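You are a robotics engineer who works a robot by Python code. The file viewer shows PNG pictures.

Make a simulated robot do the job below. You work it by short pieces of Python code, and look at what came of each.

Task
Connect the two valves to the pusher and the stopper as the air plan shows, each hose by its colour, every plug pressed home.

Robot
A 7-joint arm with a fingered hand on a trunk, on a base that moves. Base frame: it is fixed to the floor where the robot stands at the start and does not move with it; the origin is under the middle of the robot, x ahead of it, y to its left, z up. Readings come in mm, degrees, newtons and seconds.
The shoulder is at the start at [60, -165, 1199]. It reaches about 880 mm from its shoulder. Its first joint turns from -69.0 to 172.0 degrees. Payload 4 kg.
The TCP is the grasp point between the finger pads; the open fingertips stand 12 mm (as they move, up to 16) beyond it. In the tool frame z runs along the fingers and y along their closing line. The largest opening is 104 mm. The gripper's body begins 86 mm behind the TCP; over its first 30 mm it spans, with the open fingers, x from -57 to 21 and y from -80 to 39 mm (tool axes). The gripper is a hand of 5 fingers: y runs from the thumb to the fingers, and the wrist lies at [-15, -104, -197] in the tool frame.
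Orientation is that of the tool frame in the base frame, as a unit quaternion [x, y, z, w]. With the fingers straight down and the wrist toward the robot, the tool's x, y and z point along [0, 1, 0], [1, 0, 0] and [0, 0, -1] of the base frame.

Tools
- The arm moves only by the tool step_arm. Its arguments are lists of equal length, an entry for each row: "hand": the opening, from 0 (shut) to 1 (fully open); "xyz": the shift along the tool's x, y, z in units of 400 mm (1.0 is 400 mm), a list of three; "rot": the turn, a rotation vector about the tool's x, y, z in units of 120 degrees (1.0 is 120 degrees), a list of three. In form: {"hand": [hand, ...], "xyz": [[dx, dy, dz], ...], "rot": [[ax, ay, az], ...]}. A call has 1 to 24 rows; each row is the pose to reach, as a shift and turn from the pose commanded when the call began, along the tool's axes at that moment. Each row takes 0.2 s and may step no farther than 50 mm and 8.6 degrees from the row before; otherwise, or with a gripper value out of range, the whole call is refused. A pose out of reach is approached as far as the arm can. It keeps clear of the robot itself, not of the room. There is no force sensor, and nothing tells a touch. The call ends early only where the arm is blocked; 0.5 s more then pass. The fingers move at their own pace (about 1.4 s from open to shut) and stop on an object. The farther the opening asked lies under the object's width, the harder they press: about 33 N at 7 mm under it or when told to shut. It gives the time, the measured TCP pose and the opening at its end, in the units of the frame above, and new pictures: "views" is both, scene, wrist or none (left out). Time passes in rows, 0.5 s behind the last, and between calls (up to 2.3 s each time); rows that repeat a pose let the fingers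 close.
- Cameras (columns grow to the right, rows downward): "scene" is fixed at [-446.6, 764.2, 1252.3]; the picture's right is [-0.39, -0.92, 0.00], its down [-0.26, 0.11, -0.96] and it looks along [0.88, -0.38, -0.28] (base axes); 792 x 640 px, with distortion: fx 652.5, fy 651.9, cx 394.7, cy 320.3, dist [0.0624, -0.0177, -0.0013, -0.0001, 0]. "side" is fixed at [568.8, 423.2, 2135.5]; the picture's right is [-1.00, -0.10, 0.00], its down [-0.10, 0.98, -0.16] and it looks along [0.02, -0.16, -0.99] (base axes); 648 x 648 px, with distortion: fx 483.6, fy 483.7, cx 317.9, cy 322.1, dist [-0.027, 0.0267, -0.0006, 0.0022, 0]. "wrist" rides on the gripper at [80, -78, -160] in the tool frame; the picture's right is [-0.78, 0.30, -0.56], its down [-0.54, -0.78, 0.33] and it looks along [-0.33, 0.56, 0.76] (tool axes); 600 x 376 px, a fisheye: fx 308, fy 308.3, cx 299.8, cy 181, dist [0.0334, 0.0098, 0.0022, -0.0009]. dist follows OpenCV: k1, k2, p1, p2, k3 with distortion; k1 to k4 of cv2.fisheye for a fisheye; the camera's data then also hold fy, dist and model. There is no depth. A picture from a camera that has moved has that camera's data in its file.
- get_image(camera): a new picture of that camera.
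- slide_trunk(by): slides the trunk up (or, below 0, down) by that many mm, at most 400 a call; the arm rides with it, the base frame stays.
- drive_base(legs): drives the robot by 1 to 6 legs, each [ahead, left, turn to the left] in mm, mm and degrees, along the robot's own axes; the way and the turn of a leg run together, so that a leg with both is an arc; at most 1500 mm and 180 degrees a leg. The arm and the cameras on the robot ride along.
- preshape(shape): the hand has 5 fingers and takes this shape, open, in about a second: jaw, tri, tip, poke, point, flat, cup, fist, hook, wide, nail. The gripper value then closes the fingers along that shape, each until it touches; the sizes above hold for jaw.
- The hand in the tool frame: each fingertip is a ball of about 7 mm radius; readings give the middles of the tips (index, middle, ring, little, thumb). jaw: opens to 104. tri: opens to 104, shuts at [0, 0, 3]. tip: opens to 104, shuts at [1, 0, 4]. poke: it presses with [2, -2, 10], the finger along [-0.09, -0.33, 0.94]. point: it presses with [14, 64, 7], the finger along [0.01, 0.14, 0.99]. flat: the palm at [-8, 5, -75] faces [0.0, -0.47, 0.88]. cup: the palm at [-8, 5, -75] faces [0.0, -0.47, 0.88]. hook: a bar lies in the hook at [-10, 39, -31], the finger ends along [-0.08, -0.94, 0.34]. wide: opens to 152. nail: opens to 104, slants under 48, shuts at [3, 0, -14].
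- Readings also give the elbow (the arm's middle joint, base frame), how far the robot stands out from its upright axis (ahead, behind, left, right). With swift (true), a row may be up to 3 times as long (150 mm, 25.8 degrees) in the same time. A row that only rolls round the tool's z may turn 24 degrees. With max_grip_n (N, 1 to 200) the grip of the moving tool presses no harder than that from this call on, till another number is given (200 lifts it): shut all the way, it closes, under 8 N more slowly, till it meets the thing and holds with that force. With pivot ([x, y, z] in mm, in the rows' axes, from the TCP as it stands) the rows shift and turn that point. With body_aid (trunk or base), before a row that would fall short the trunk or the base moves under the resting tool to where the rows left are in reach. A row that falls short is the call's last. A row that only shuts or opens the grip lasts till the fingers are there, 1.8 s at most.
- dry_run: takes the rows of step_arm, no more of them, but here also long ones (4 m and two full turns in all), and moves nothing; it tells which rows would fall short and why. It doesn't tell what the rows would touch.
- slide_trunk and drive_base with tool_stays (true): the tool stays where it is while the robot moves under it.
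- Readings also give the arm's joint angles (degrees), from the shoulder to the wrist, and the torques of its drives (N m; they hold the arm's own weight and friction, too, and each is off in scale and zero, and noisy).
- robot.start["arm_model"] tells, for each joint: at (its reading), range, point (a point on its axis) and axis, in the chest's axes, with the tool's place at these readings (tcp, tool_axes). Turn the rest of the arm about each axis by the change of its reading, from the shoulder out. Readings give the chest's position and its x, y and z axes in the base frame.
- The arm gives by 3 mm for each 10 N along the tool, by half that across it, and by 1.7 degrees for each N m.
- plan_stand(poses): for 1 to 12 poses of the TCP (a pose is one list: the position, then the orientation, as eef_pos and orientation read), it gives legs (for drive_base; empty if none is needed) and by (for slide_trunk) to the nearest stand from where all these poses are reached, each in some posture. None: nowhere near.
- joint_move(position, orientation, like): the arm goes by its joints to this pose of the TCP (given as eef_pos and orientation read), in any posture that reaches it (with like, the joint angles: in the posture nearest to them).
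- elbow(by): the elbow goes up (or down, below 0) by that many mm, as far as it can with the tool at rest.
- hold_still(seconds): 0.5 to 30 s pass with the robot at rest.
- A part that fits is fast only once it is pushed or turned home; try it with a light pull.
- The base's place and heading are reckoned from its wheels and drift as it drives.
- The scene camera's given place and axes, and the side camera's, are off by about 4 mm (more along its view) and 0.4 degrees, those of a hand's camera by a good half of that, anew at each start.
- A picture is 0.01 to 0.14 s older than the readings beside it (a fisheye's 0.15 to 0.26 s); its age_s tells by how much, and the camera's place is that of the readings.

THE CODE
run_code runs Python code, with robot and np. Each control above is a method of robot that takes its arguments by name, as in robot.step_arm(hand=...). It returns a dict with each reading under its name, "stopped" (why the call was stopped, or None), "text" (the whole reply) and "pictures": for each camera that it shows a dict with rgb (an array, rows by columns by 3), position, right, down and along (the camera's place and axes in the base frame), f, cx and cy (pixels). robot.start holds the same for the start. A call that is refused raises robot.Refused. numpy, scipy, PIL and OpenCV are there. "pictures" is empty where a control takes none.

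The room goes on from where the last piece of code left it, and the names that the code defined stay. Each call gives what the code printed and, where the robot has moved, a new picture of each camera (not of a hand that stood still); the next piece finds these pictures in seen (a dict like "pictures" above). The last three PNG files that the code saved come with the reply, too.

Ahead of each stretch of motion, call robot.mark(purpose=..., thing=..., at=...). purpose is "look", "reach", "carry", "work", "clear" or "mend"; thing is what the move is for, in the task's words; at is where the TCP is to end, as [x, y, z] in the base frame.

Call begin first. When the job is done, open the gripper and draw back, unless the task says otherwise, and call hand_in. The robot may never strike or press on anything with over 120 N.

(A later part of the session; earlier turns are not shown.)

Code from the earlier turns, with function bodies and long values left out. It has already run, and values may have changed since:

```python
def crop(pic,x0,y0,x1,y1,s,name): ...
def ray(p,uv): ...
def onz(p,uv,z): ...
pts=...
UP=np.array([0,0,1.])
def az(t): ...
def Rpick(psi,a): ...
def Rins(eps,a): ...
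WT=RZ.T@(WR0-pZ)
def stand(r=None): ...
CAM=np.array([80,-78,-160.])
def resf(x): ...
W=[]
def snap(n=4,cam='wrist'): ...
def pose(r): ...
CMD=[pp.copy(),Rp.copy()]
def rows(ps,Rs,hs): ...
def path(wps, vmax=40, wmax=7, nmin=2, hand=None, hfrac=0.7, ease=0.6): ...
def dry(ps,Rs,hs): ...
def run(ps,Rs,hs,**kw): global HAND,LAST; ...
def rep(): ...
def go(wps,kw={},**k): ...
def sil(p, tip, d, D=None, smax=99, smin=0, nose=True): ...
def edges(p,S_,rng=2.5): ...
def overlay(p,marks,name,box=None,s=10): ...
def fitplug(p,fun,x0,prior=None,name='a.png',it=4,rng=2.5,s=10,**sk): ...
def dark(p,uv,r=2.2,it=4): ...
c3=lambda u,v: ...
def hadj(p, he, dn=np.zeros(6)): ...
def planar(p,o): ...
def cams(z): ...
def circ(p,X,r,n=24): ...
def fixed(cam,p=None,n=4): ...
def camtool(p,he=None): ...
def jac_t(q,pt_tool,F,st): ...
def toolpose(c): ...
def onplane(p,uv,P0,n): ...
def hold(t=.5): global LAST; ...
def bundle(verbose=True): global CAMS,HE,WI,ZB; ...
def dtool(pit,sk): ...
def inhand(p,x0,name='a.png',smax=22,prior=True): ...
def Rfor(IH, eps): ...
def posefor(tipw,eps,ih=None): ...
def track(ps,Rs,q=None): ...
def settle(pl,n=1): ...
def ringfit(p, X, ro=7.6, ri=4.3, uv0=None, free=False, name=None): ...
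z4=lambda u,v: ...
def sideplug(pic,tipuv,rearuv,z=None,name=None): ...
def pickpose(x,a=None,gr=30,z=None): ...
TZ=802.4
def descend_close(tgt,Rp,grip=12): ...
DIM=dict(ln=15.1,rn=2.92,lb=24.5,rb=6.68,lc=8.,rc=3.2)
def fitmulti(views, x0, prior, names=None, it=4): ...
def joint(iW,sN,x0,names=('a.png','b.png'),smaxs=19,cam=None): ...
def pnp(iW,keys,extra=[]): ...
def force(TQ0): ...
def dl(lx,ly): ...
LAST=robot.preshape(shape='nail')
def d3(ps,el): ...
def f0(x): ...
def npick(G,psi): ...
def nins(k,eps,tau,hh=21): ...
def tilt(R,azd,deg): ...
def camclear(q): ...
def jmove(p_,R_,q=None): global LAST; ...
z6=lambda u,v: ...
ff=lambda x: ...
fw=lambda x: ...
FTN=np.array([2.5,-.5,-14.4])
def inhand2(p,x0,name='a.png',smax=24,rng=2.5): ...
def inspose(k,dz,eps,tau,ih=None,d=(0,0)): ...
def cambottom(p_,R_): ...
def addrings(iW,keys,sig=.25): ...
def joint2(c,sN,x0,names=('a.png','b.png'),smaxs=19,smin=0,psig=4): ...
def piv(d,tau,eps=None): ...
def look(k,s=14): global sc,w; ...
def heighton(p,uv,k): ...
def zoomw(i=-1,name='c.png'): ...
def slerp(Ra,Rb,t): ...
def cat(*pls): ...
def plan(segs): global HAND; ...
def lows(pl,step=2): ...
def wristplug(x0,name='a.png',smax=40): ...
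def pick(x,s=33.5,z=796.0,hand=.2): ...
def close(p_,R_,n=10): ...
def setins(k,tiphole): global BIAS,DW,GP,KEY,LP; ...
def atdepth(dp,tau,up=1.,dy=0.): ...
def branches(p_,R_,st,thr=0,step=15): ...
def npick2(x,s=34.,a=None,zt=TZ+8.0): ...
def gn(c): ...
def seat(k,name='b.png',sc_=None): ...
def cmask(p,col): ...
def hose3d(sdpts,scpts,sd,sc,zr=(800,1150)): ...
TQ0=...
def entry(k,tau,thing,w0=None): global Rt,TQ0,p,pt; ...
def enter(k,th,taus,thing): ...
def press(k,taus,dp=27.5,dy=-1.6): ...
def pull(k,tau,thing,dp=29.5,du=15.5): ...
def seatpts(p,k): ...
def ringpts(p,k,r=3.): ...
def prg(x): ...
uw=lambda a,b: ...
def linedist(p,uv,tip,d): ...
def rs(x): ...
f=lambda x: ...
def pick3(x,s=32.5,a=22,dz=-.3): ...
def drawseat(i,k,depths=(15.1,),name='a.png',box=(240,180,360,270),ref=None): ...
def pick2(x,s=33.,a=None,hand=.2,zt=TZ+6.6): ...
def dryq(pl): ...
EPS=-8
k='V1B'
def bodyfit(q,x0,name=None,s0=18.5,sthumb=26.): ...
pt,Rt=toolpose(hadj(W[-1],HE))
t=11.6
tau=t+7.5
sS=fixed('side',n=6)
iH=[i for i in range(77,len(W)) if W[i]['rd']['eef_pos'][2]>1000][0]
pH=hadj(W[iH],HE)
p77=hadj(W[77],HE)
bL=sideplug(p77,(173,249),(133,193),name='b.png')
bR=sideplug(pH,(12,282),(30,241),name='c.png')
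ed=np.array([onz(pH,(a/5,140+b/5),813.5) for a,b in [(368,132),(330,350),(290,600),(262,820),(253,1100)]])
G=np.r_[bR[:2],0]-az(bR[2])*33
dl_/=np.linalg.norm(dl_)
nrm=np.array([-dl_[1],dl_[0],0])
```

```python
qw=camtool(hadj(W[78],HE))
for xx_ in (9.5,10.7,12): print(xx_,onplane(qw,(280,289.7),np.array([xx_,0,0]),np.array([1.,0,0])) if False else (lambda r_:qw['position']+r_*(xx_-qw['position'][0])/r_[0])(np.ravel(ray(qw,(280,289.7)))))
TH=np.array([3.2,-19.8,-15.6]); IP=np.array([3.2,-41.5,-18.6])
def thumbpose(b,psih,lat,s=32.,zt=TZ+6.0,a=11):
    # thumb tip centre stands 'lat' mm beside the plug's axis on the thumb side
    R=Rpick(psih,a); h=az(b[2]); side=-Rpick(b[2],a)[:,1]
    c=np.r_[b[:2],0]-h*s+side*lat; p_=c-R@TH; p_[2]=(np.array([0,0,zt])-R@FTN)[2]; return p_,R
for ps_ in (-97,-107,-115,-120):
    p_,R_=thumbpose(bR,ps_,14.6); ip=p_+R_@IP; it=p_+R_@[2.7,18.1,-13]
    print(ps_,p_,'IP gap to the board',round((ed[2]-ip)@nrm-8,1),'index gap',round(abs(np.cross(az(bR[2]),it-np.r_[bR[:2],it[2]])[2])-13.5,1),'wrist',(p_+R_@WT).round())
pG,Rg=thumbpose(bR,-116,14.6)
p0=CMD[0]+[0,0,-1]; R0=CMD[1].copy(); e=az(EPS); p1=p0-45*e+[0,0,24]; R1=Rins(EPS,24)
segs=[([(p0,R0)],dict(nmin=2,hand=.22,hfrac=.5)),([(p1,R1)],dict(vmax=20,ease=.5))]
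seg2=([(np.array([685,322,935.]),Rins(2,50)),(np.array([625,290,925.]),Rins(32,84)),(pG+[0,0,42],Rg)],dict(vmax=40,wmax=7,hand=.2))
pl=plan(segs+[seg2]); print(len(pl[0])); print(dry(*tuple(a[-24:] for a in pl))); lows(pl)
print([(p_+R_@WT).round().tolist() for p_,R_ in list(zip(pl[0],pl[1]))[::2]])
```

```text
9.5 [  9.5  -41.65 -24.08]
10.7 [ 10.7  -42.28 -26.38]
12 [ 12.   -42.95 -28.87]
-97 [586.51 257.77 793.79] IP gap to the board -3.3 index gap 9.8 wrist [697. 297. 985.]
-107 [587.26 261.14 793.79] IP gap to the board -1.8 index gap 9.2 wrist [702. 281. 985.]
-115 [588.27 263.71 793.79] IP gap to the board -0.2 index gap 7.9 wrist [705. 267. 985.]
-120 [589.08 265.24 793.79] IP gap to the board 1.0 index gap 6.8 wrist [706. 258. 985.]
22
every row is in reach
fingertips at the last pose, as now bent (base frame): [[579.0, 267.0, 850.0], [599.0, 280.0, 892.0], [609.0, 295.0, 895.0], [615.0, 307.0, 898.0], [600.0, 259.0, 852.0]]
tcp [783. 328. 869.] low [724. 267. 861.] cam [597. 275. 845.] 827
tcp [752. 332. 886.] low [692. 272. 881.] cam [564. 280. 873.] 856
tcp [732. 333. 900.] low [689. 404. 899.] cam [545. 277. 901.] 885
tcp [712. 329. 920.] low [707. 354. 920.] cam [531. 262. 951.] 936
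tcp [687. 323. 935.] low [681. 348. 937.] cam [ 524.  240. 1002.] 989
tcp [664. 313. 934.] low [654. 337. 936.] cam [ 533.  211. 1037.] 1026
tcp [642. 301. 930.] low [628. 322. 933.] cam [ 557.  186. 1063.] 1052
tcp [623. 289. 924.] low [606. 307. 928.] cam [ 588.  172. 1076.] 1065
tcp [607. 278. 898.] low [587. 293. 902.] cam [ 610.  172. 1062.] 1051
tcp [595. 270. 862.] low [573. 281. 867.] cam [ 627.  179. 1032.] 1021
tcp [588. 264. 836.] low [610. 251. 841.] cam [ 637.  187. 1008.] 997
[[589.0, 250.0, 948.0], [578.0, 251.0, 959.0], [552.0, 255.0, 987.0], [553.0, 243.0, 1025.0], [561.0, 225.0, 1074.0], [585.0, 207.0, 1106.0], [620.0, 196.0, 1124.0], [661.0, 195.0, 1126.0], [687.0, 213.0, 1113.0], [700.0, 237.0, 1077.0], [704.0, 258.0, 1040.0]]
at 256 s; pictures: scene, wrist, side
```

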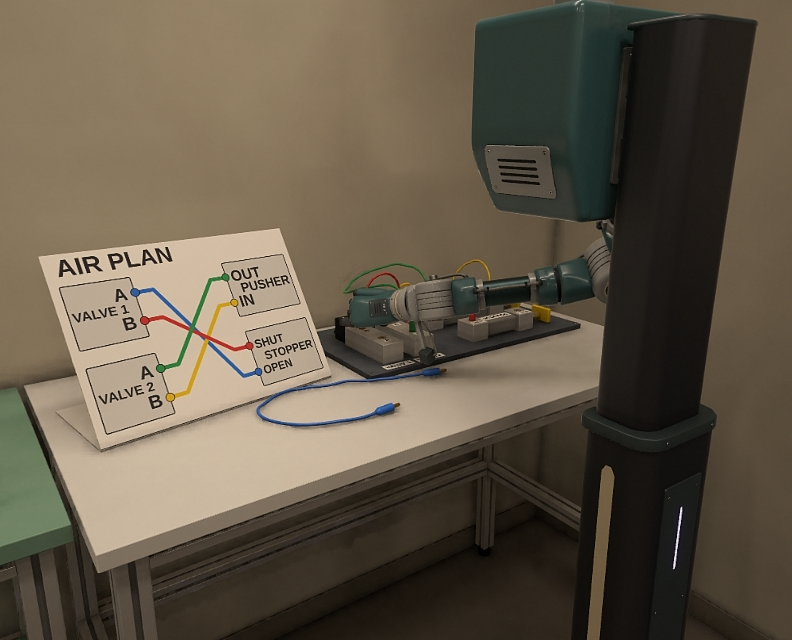

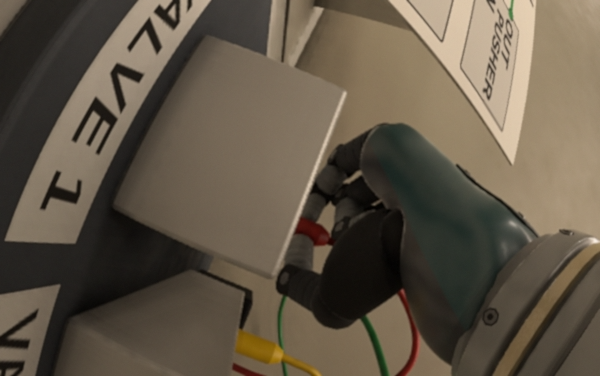

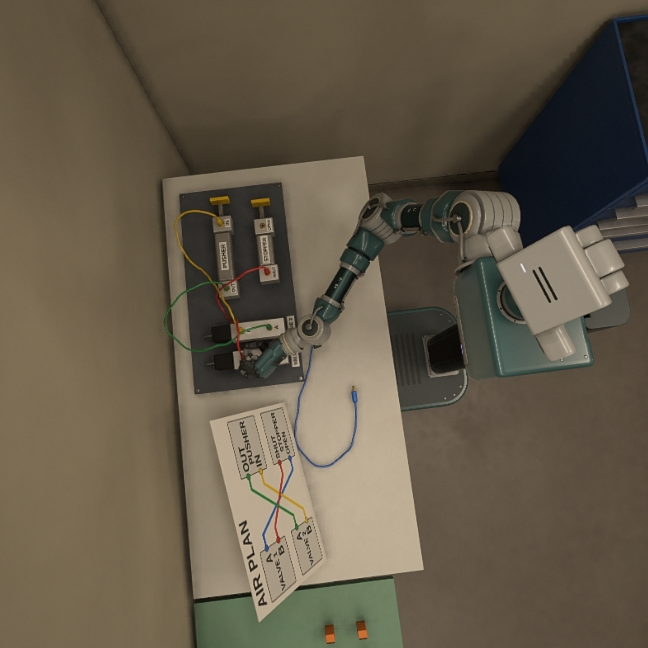

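```python
robot.mark(purpose='clear',thing='red plug in valve 1 B',at=p1.round().tolist())
run(*plan(segs))
robot.mark(purpose='reach',thing='blue hose, right plug',at=pG.round().tolist())
run(*settle(path(*seg2[:1],**seg2[1]),1),max_grip_n=10)
seat('V1B'); w=snap(); x=wristplug(bR); sC=fixed('scene',n=4); crop(sC,300,200,560,400,4,'c.png')
```

```text
eef [740.5 333.8 892. ] err [ 1.78 -0.27 -0.73] [-0.12  0.06 -0.01] w 23.6 tips [1.6, 19.9, -14.0] [2.0, -19.5, -15.6] 
 q [21.8, 28.5, -62.9, 102.6, -32.1, -43.1, -2.8] tq [10.85, 0.95, 5.22, 6.12, -0.64, 0.36, 0.04] chest z 1298.4
eef [588.2 263.2 835.1] err [-0.22 -0.82 -0.69] [ 0.1   0.43 -0.08] w 22.4 tips [1.7, 18.0, -13.1] [2.1, -19.2, -14.8] 
 q [55.6, 27.7, -85.7, 80.8, 99.4, -83.5, -89.8] tq [15.53, 1.0, 6.41, 3.38, 0.78, -0.27, 0.01] chest z 1298.7
fit rms px 0.48 n 45 / 45
[587.82 225.18 -96.88] -> [586.79 222.92 -96.86]
at 262 s; pictures: scene, wrist, side, b.png, a.png, c.png
```

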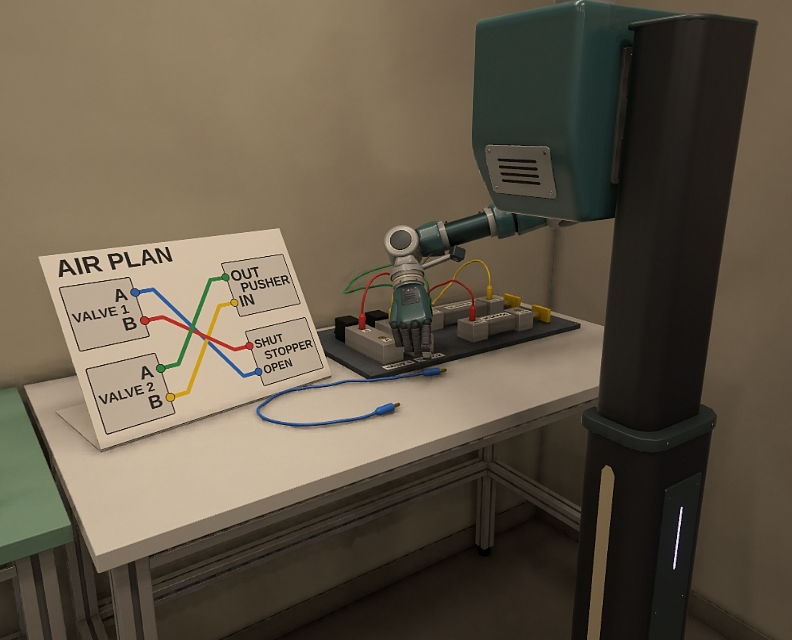

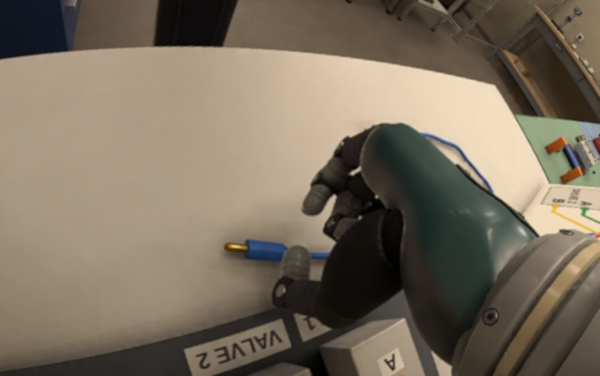

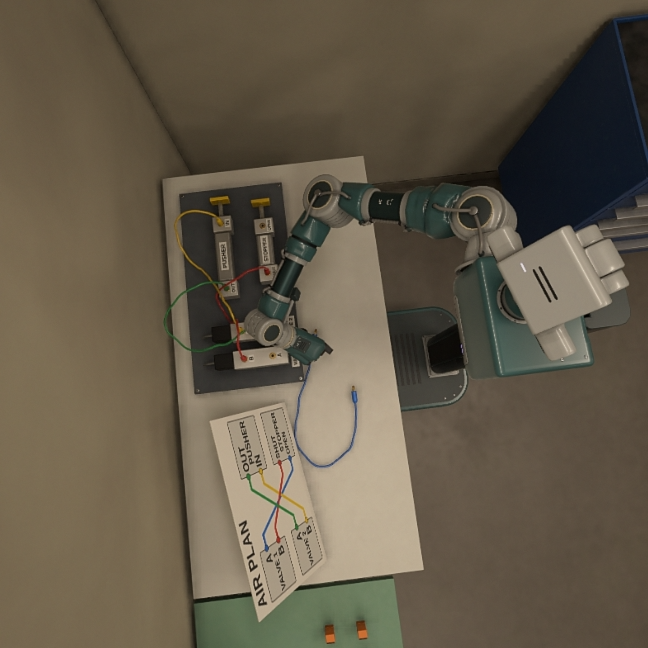

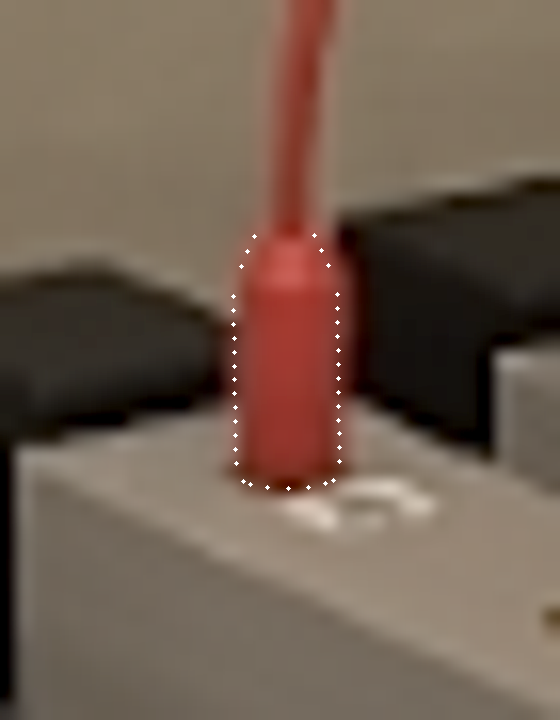

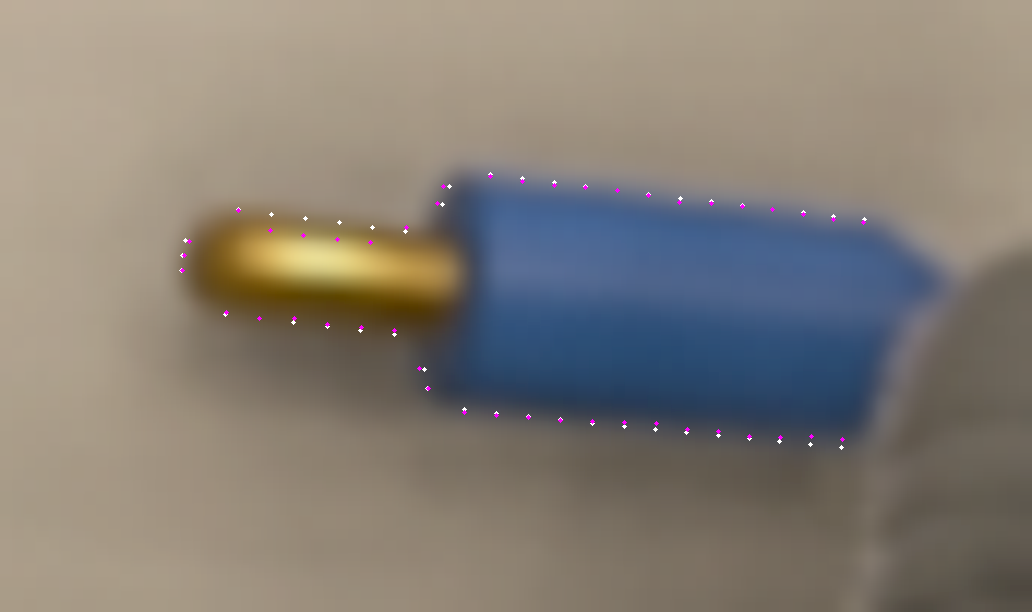

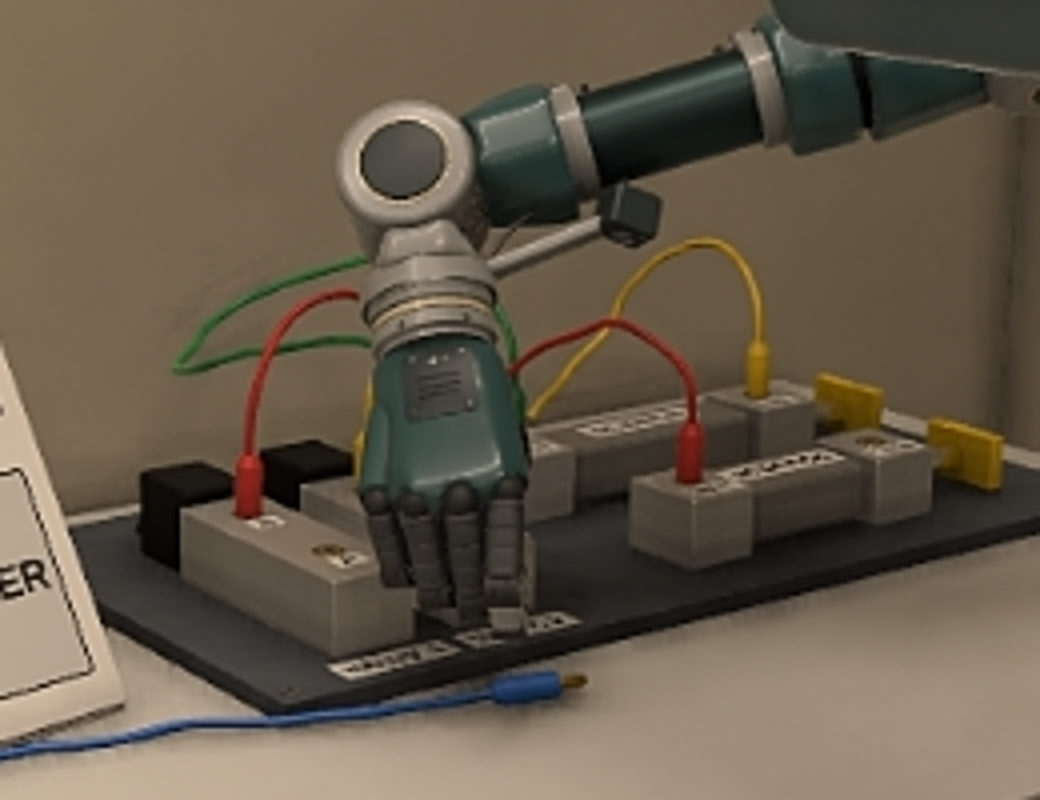

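```python
pW=hadj(W[-1],HE); crop(pW,140,270,340,376,5,'a.png')
def edgepts(p,us,v0,v1):
    g_=p['rgb'].astype(float).mean(2); out=[]
    for u_ in us:
        c=g_[v0:v1,u_-1:u_+2].mean(1); dd=-np.gradient(c); i=np.argmax(dd[:]); ww=np.clip(dd[i-2:i+3],0,None); out.append((u_,v0+(ww*np.arange(i-2,i+3)).sum()/ww.sum()))
    return out
pts=edgepts(pW,[120,150,180],335,362)+edgepts(pW,[220,245],305,328); print(pts)
for z_ in (812,814.5): 
    E_=np.array([onz(pW,a,z_) for a in pts]); G=np.r_[x[:2],0]-az(x[2])*33; print(z_,((E_-G)@nrm).round(1), 'old picture',((np.array([onz(pH,(a/5,140+b/5),z_) for a,b in [(290,600),(262,820)]])-G)@nrm).round(1))
pt,Rt=toolpose(pW); print(pt-CMD[0])
```

```text
Traceback (most recent call last):
  File "code183", line 7, in <module>
    pts=edgepts(pW,[120,150,180],335,362)+edgepts(pW,[220,245],305,328); print(pts)
        ~~~~~~~^^^^^^^^^^^^^^^^^^^^^^^^^^
  File "code183", line 5, in edgepts
    c=g_[v0:v1,u_-1:u_+2].mean(1); dd=-np.gradient(c); i=np.argmax(dd[:]); ww=np.clip(dd[i-2:i+3],0,None); out.append((u_,v0+(ww*np.arange(i-2,i+3)).sum()/ww.sum()))
                                                                                                                              ~~^~~~~~~~~~~~~~~~~~~
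ValueError: operands could not be broadcast together with shapes (0,) (5,)
at 262 s; pictures: a.png
```

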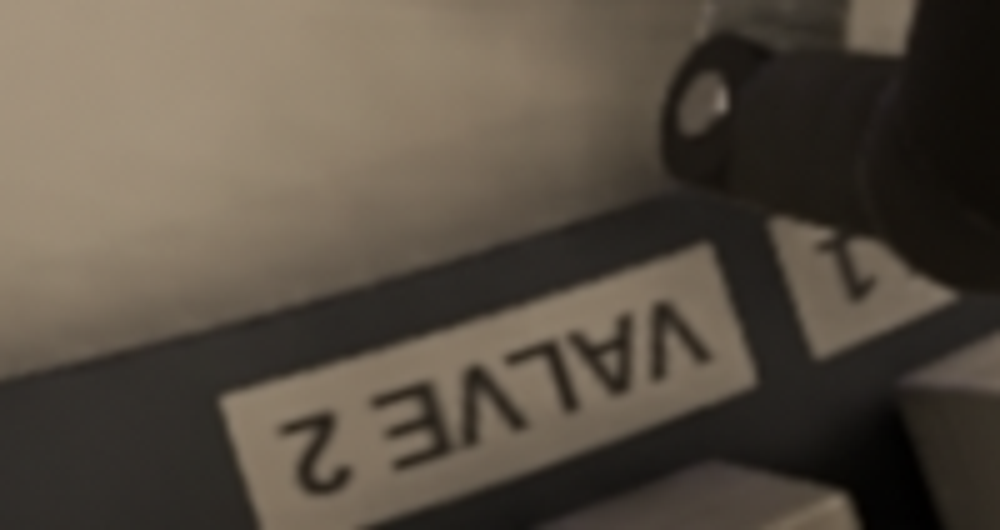

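```python
pts=[(140+(a+.5)/5-.5,270+(b+.5)/5-.5) for a,b in [(0,381),(200,330),(400,272),(600,213),(670,193)]]
G=np.r_[x[:2],0]-az(x[2])*33
for z_ in (812,814.5): 
    E_=np.array([onz(pW,a,z_) for a in pts]); print(z_,((E_-G)@nrm).round(1), 'old picture',((np.array([onz(pH,(a/5,140+b/5),z_) for a,b in [(290,600),(262,820)]])-G)@nrm).round(1))
pt,Rt=toolpose(pW); print(pt-CMD[0])
Eb=np.array([onz(pW,a,813.5) for a in pts])[3]
for ps_ in (-116,-120):
  for lat in (13.5,14.5):
    p_,R_=thumbpose(x,ps_,lat,s=31); ip=p_+R_@IP; print(ps_,lat,p_,'IP gap',round((Eb-ip)@nrm-8,1))
print(DIM)
```

```text
812 [38.1 37.7 37.1 37.2 37.4] old picture [40.5 38.9]
814.5 [38.  37.6 37.  37.1 37.3] old picture [40.2 38.7]
[-1.07 -1.79 -0.72]
-116 13.5 [586.17 260.92 793.79] IP gap -0.3
-116 14.5 [587.17 260.8  793.79] IP gap -1.3
-120 13.5 [586.83 262.13 793.79] IP gap 0.6
-120 14.5 [587.83 262.01 793.79] IP gap -0.3
{'ln': 15.1, 'rn': 2.92, 'lb': 25.5, 'rb': 6.68, 'lc': 8.0, 'rc': 3.2}
at 262 s; pictures: none, as the robot has not moved
```

```python
o=(pt-CMD[0])*.6; o[2]=0
p_,R_=thumbpose(x,-120,14.0,s=30)
run(*settle(path([(p_-o+[0,0,15],R_)],vmax=10,wmax=3,ease=.8),1)); TQ0=np.array(LAST['joint torques'])
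w=snap(); x1=wristplug(x,smax=30); pW=hadj(W[-1],HE); pt,Rt=toolpose(pW); print('cam-CMD',pt-CMD[0])
def latof(P,b): return float((P-np.r_[b[:2],P[2]])@(-Rpick(b[2],11)[:,1])), float((np.r_[b[:2],P[2]]-P)@az(b[2]))
print('thumb lat,s',latof(pt+Rt@TH,x1),'z',(pt+Rt@TH)[2]); crop(w,200,160,380,340,5,'c.png')
```

```text
eef [588.2 261.6 808.9] err [ 0.35 -0.55  0.11] [-0.02  0.27  0.17] w 22.4 tips [1.7, 18.0, -13.1] [2.1, -19.2, -14.8] 
 q [53.0, 27.3, -85.5, 77.7, 98.4, -80.4, -90.0] tq [15.06, 1.53, 6.55, 3.43, 0.67, -0.17, -0.07] chest z 1298.7
fit rms px 0.57 n 34 / 35
[586.79 222.92 -96.86] -> [588.69 222.66 -94.65]
cam-CMD [-1.79 -2.47  0.31]
thumb lat,s (12.304608765226138, 28.1270685027988) z 824.9365494273817
at 263 s; pictures: scene, wrist, side, a.png, c.png
```

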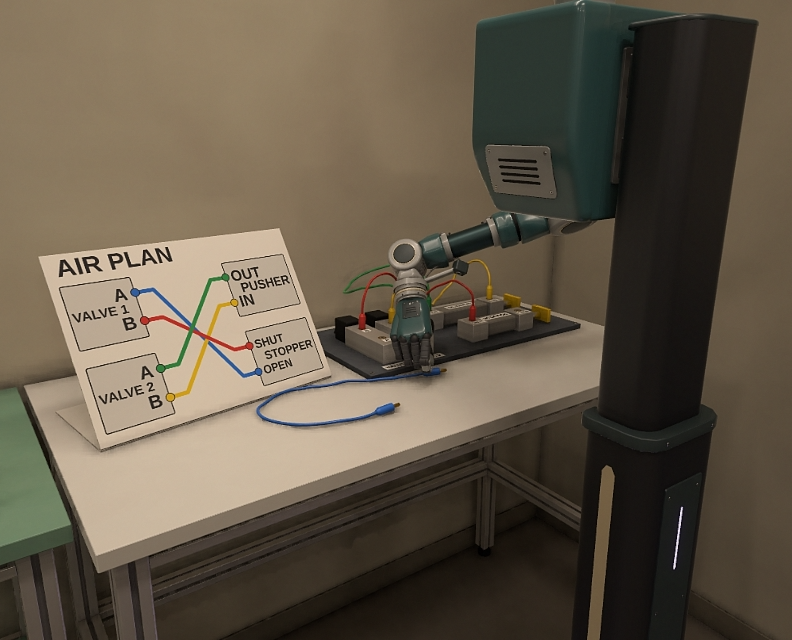

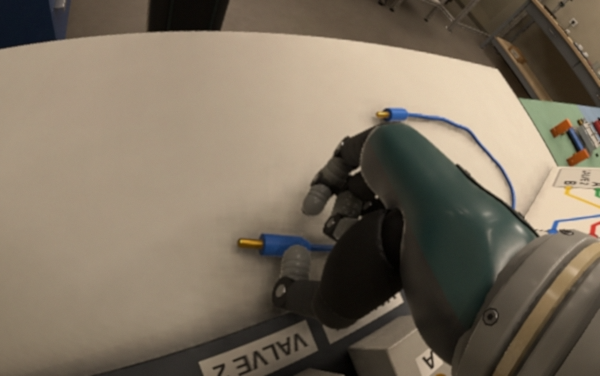

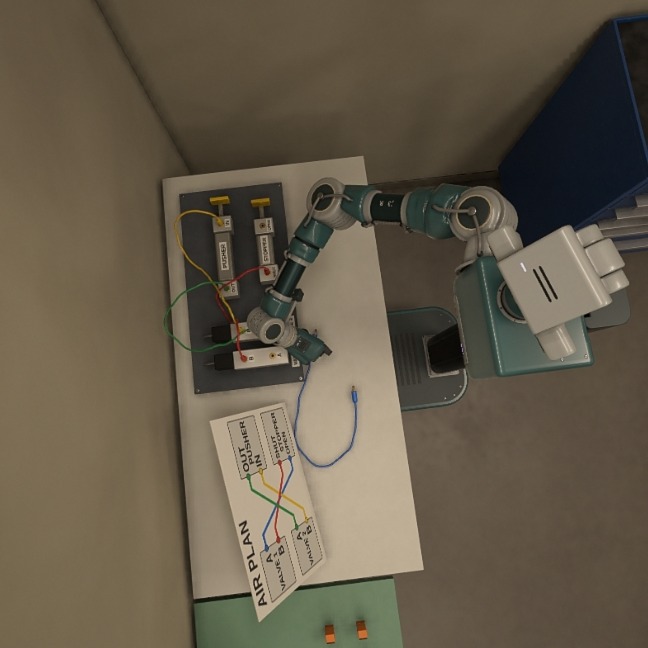

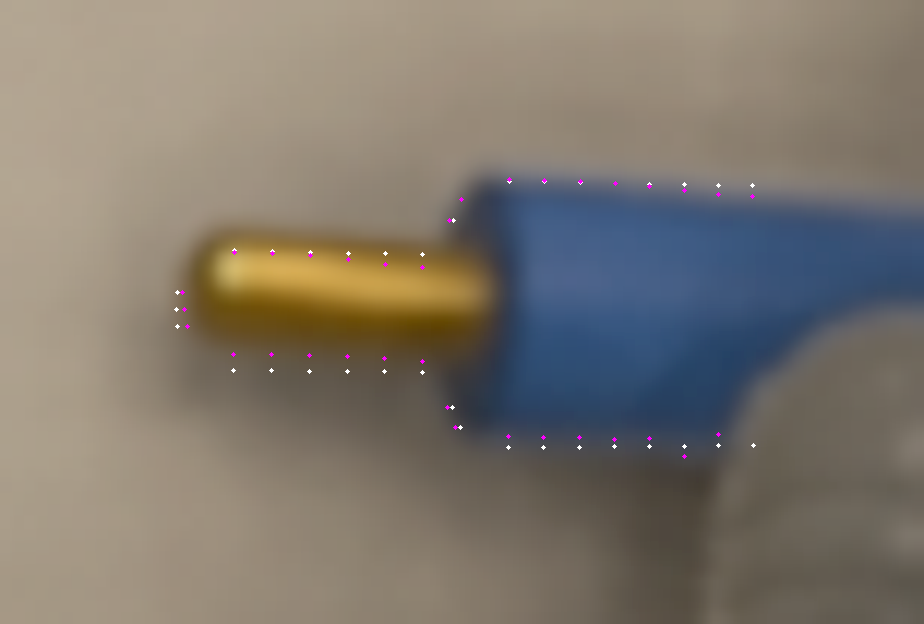

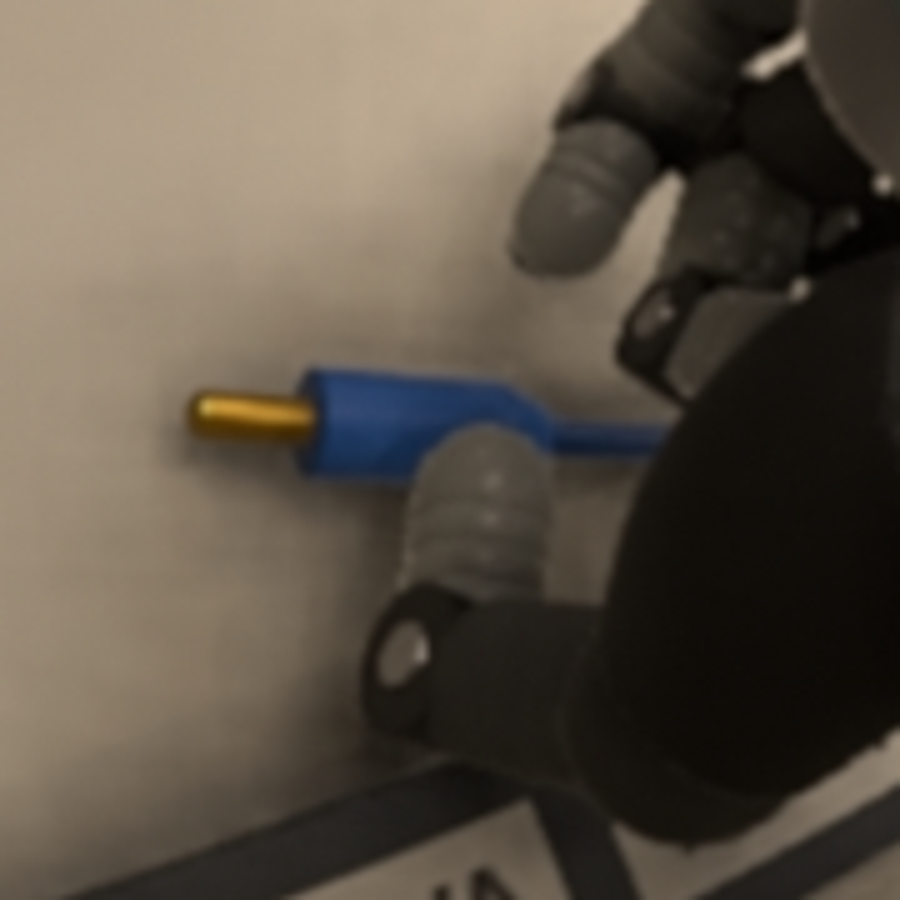

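```python
side=-Rpick(-97,11)[:,1]; c0=CMD[0].copy(); R0=CMD[1].copy()
run(*settle(path([(c0+side*1.2-UP*7,R0),(c0+side*.5-UP*15,R0)],vmax=4,ease=.5),1)); print(force(TQ0))
w=snap(); x1=wristplug(x,smax=24); pW=hadj(W[-1],HE); pt,Rt=toolpose(pW); print('cam-CMD',pt-CMD[0])
print('thumb lat,s',latof(pt+Rt@TH,x1),'z',(pt+Rt@TH)[2]); crop(w,200,160,380,340,5,'c.png')
```

```text
eef [588.3 262.6 794. ] err [-0.05  0.51  0.21] [-0.11  0.21  0.18] w 22.4 tips [1.7, 18.0, -13.1] [1.5, -18.2, -15.0] 
 q [51.9, 26.2, -85.6, 75.1, 97.7, -79.8, -91.7] tq [15.87, 1.44, 6.51, 3.06, 0.52, -0.02, -0.04] chest z 1298.7
[-1.01 -0.16  0.13]
fit rms px 0.48 n 25 / 27
[586.79 222.92 -96.86] -> [588.91 222.78 -85.02]
cam-CMD [-1.51 -0.23  1.  ]
thumb lat,s (17.559275437884153, 27.68779044559964) z 810.6481022377773
at 265 s; pictures: scene, wrist, side, a.png, c.png
```

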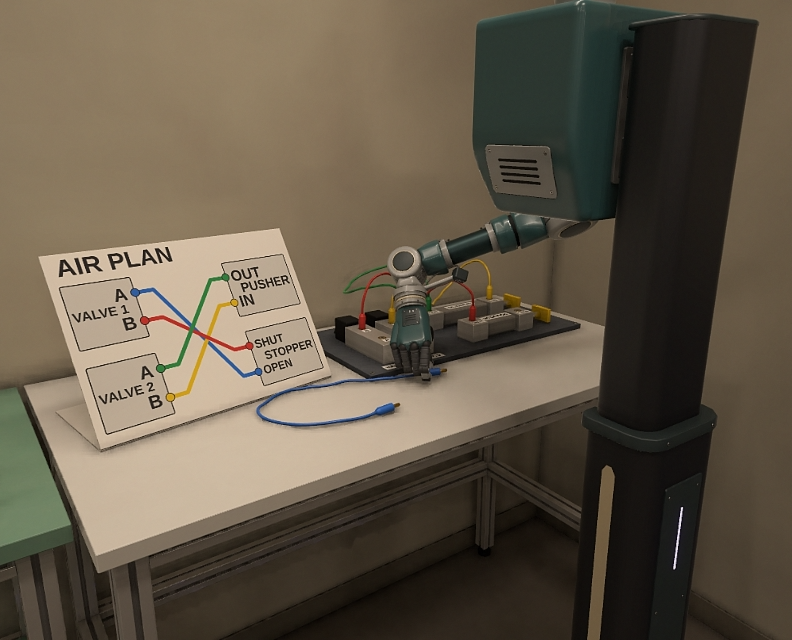

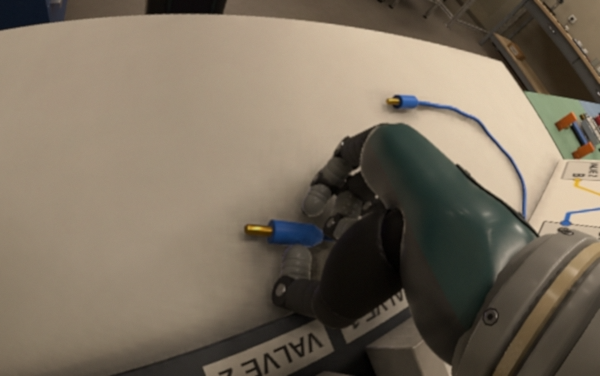

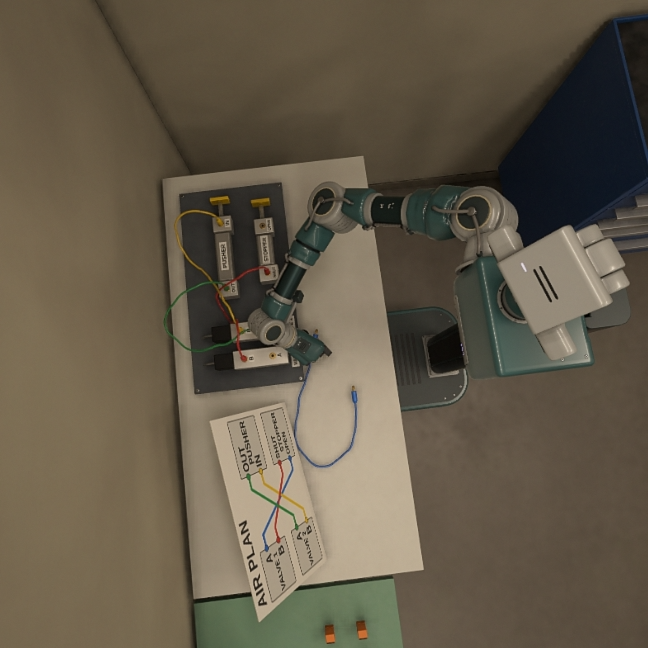

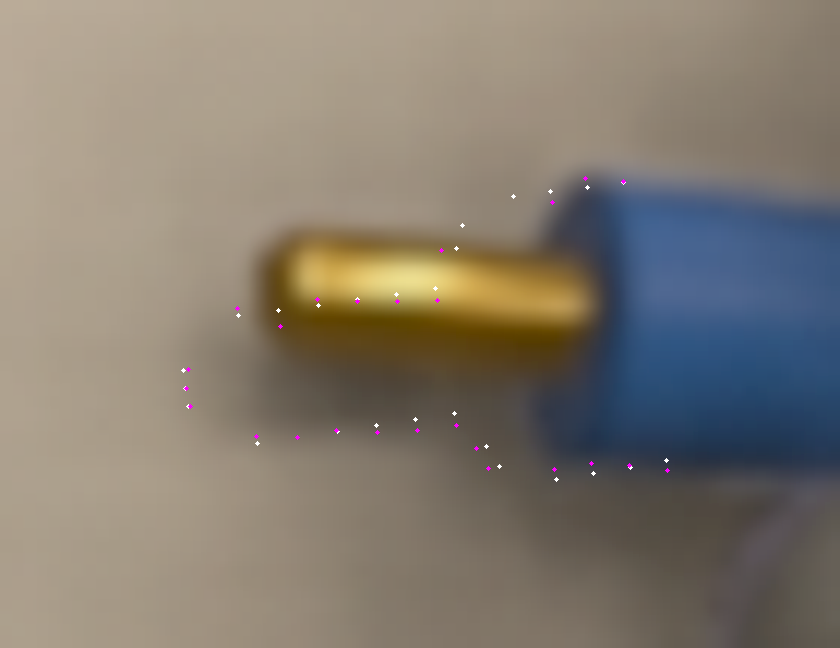

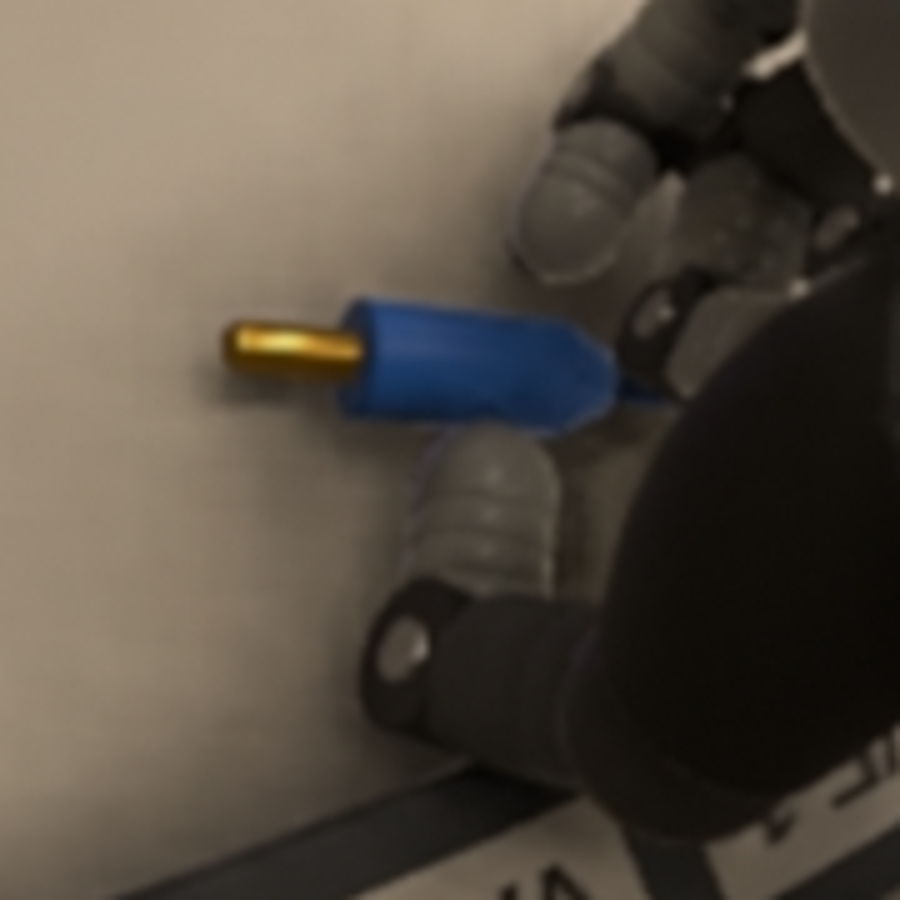

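```python
x1=sideplug(pW,(245,228.7),(323,236),name='a.png')
print('thumb lat,s',latof(pt+Rt@TH,x1),'index',latof(pt+Rt@np.array([2.7,18.1,-13]),x1))
pts=[(200+(a+.5)/5-.5,160+(b+.5)/5-.5) for a,b in [(120,895),(300,832),(470,768)]]; E_=np.array([onz(pW,a,813.5) for a in pts])
G=np.r_[x1[:2],0]-az(x1[2])*33; print('plug to edge',(E_-G)@nrm,'IP gap',(E_[2]-(pt+Rt@IP))@nrm-8)
```

```text
fit rms px 0.51 n 51 / 51
[584.52 226.86 809.  ] -98.83827199521042 [584.27 226.46 -98.91]
thumb lat,s (15.548888013147208, 28.173877333902638) index (-19.868431151450608, 41.68972020065851)
plug to edge [38.78 39.39 40.1 ] IP gap 2.8982376630172233
at 265 s; pictures: a.png
```

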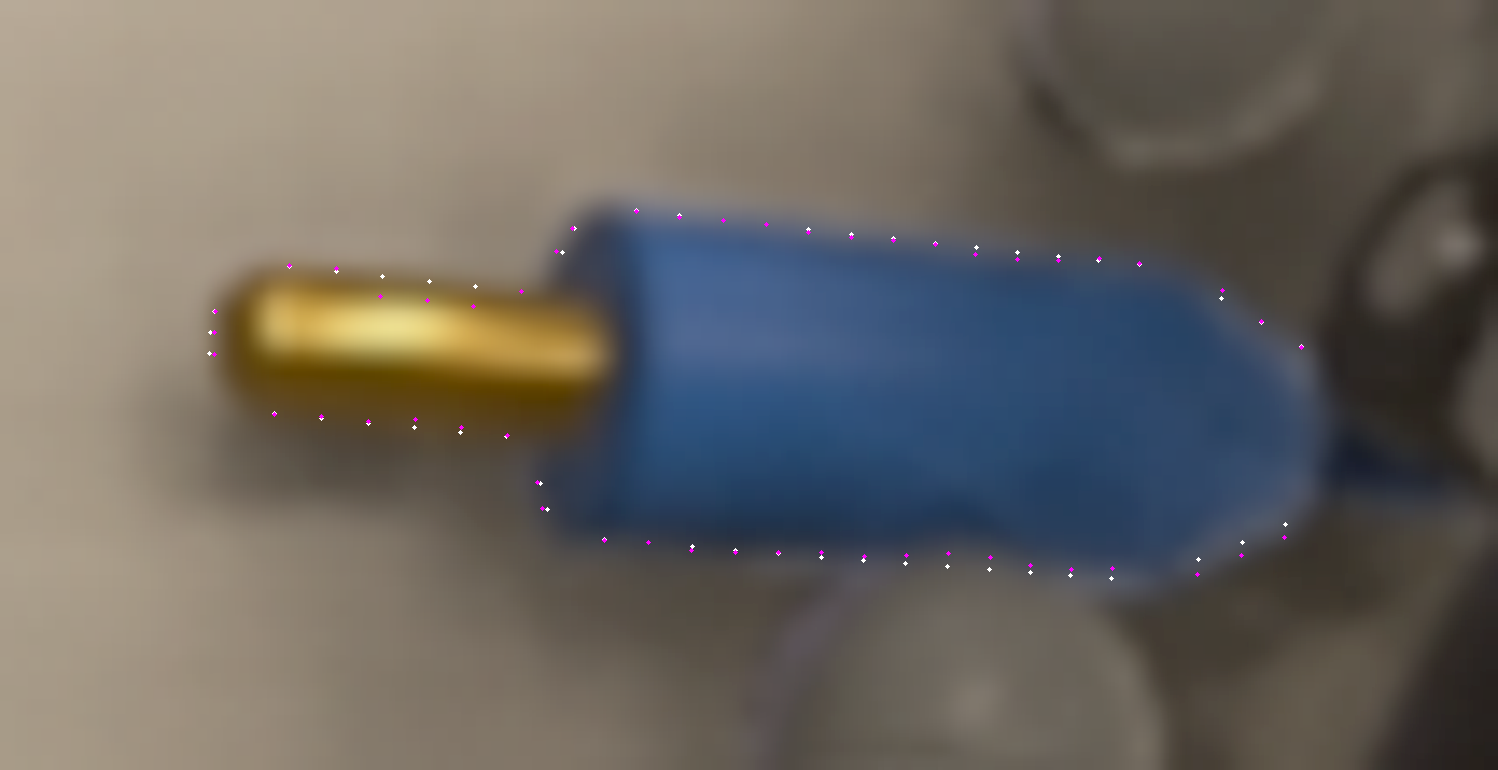

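```python
o=pt-CMD[0]; o[2]=0
wa=thumbpose(x1,-111,13.6,s=31.5); wb=thumbpose(x1,-101,10.6,s=33)
for p_,R_ in (wa,wb): print(p_,'IP gap',round((E_[2]-(p_+R_@IP))@nrm-8,1))
run(*settle(path([(wa[0]-o,wa[1]),(wb[0]-o,wb[1])],vmax=3,wmax=4,ease=.6),1)); print(force(TQ0))
w=snap(); pW=hadj(W[-1],HE); pt,Rt=toolpose(pW); print('cam-CMD',pt-CMD[0]); crop(w,200,160,380,340,5,'c.png')
x2=wristplug([x1[0]+(pt-CMD[0]-o)[0]-3,x1[1]+(pt-CMD[0]-o)[1],-100],smax=26)
print('thumb lat,s',latof(pt+Rt@TH,x2),'index',latof(pt+Rt@np.array([2.7,18.1,-13]),x2))
```

```text
[584.16 262.72 793.79] IP gap 1.5
[580.45 261.36 793.79] IP gap 2.1
eef [583.  261.3 794.6] err [ 1.03 -0.29  0.81] [ 0.17  0.14 -0.1 ] w 22.6 tips [1.7, 18.0, -13.1] [1.5, -19.3, -15.1] 
 q [54.9, 21.8, -90.7, 73.6, 95.9, -86.6, -103.5] tq [16.33, -0.2, 6.51, 2.42, 0.27, -0.05, -0.18] chest z 1298.4
[-1.91 -0.31  0.32]
cam-CMD [-0.23 -2.78 -0.14]
fit rms px 0.62 n 31 / 31
[np.float64(582.5590571003233), np.float64(223.91175868402217), -100] -> [ 580.68  224.88 -101.02]
thumb lat,s (14.398464906060557, 33.296330569234385) index (-23.50797281807251, 33.22373094210165)
at 266 s; pictures: scene, wrist, side, c.png, a.png
```

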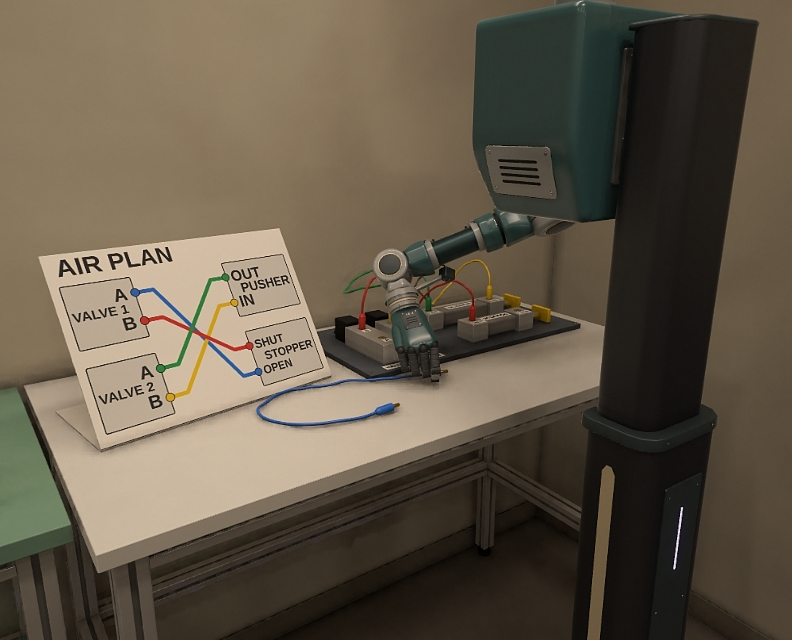

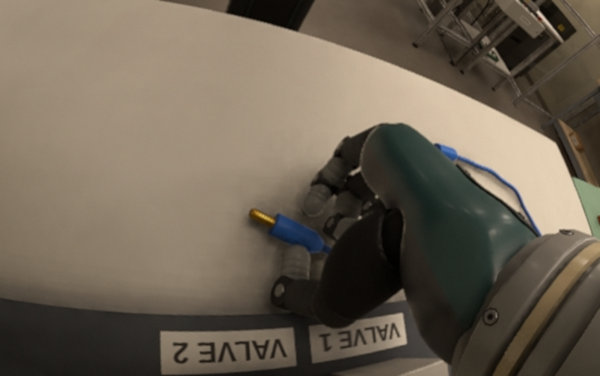

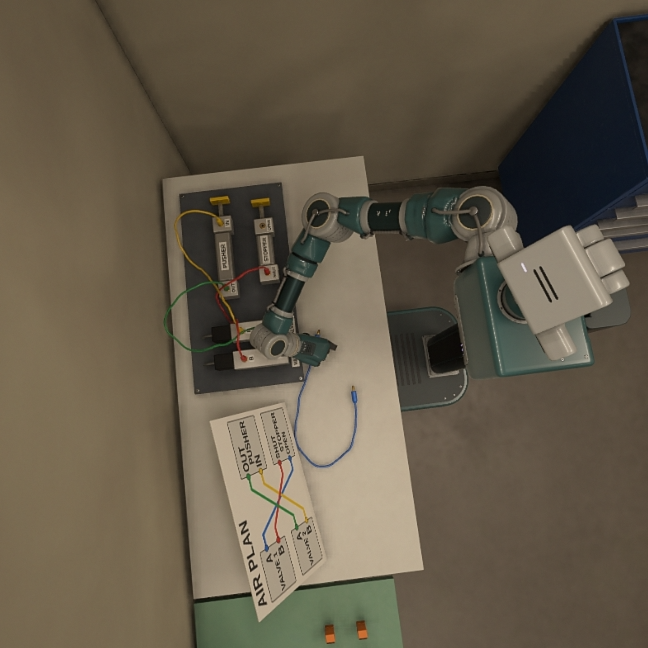

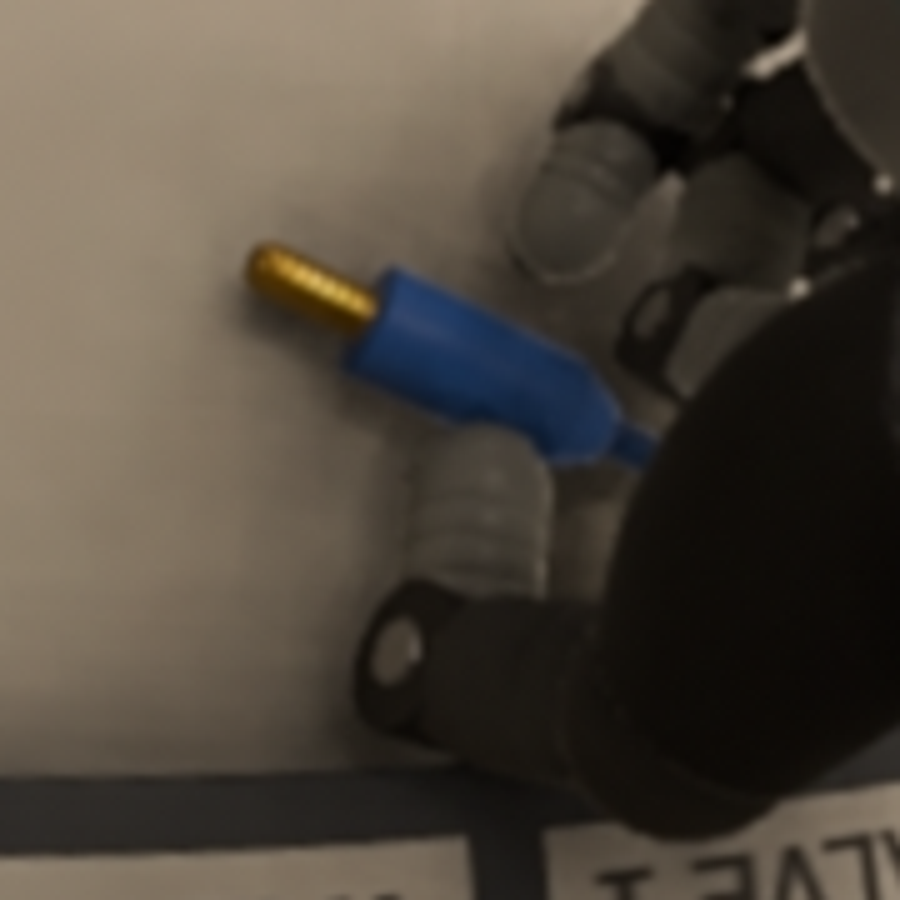

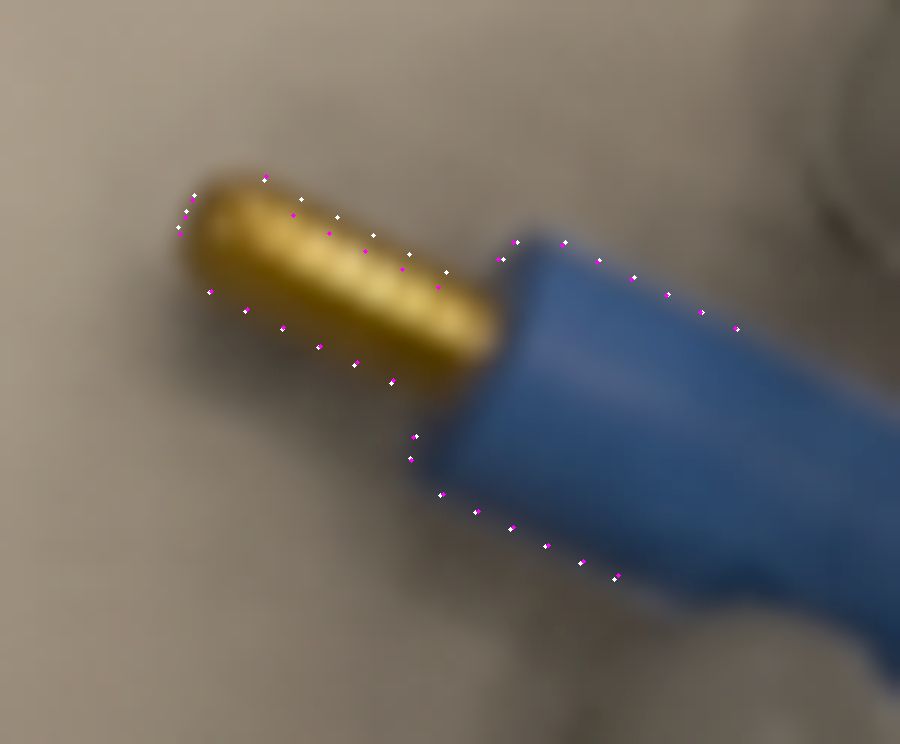

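```python
side=-CMD[1][:,1]; close(CMD[0]+side*2.0,CMD[1].copy()); w=snap(); crop(w,220,160,380,300,6,'c.png'); print(force(TQ0))
IH=inhand2(W[-1],[35,-1.3,-7,12,0],smax=26)
```

```text
eef [585.7 259.9 793.6] err [ 1.77 -1.31  0.41] [ 0.26  0.22 -0.03] w 8.6 tips [3.2, 10.0, -14.4] [3.5, -13.0, -15.7] 
 q [54.9, 21.7, -90.6, 73.0, 96.0, -86.8, -104.0] tq [15.93, 0.19, 6.05, 2.34, 0.53, -0.37, -0.05] chest z 1298.4
[-0.58  0.69 -0.42]
fit rms px 0.39 n 31 / 31
in hand [35.24 -0.93 -5.99 13.15 -0.75] at the tips [  2.8   -0.5  -13.57]
at 268 s; pictures: scene, wrist, side, c.png, a.png
```

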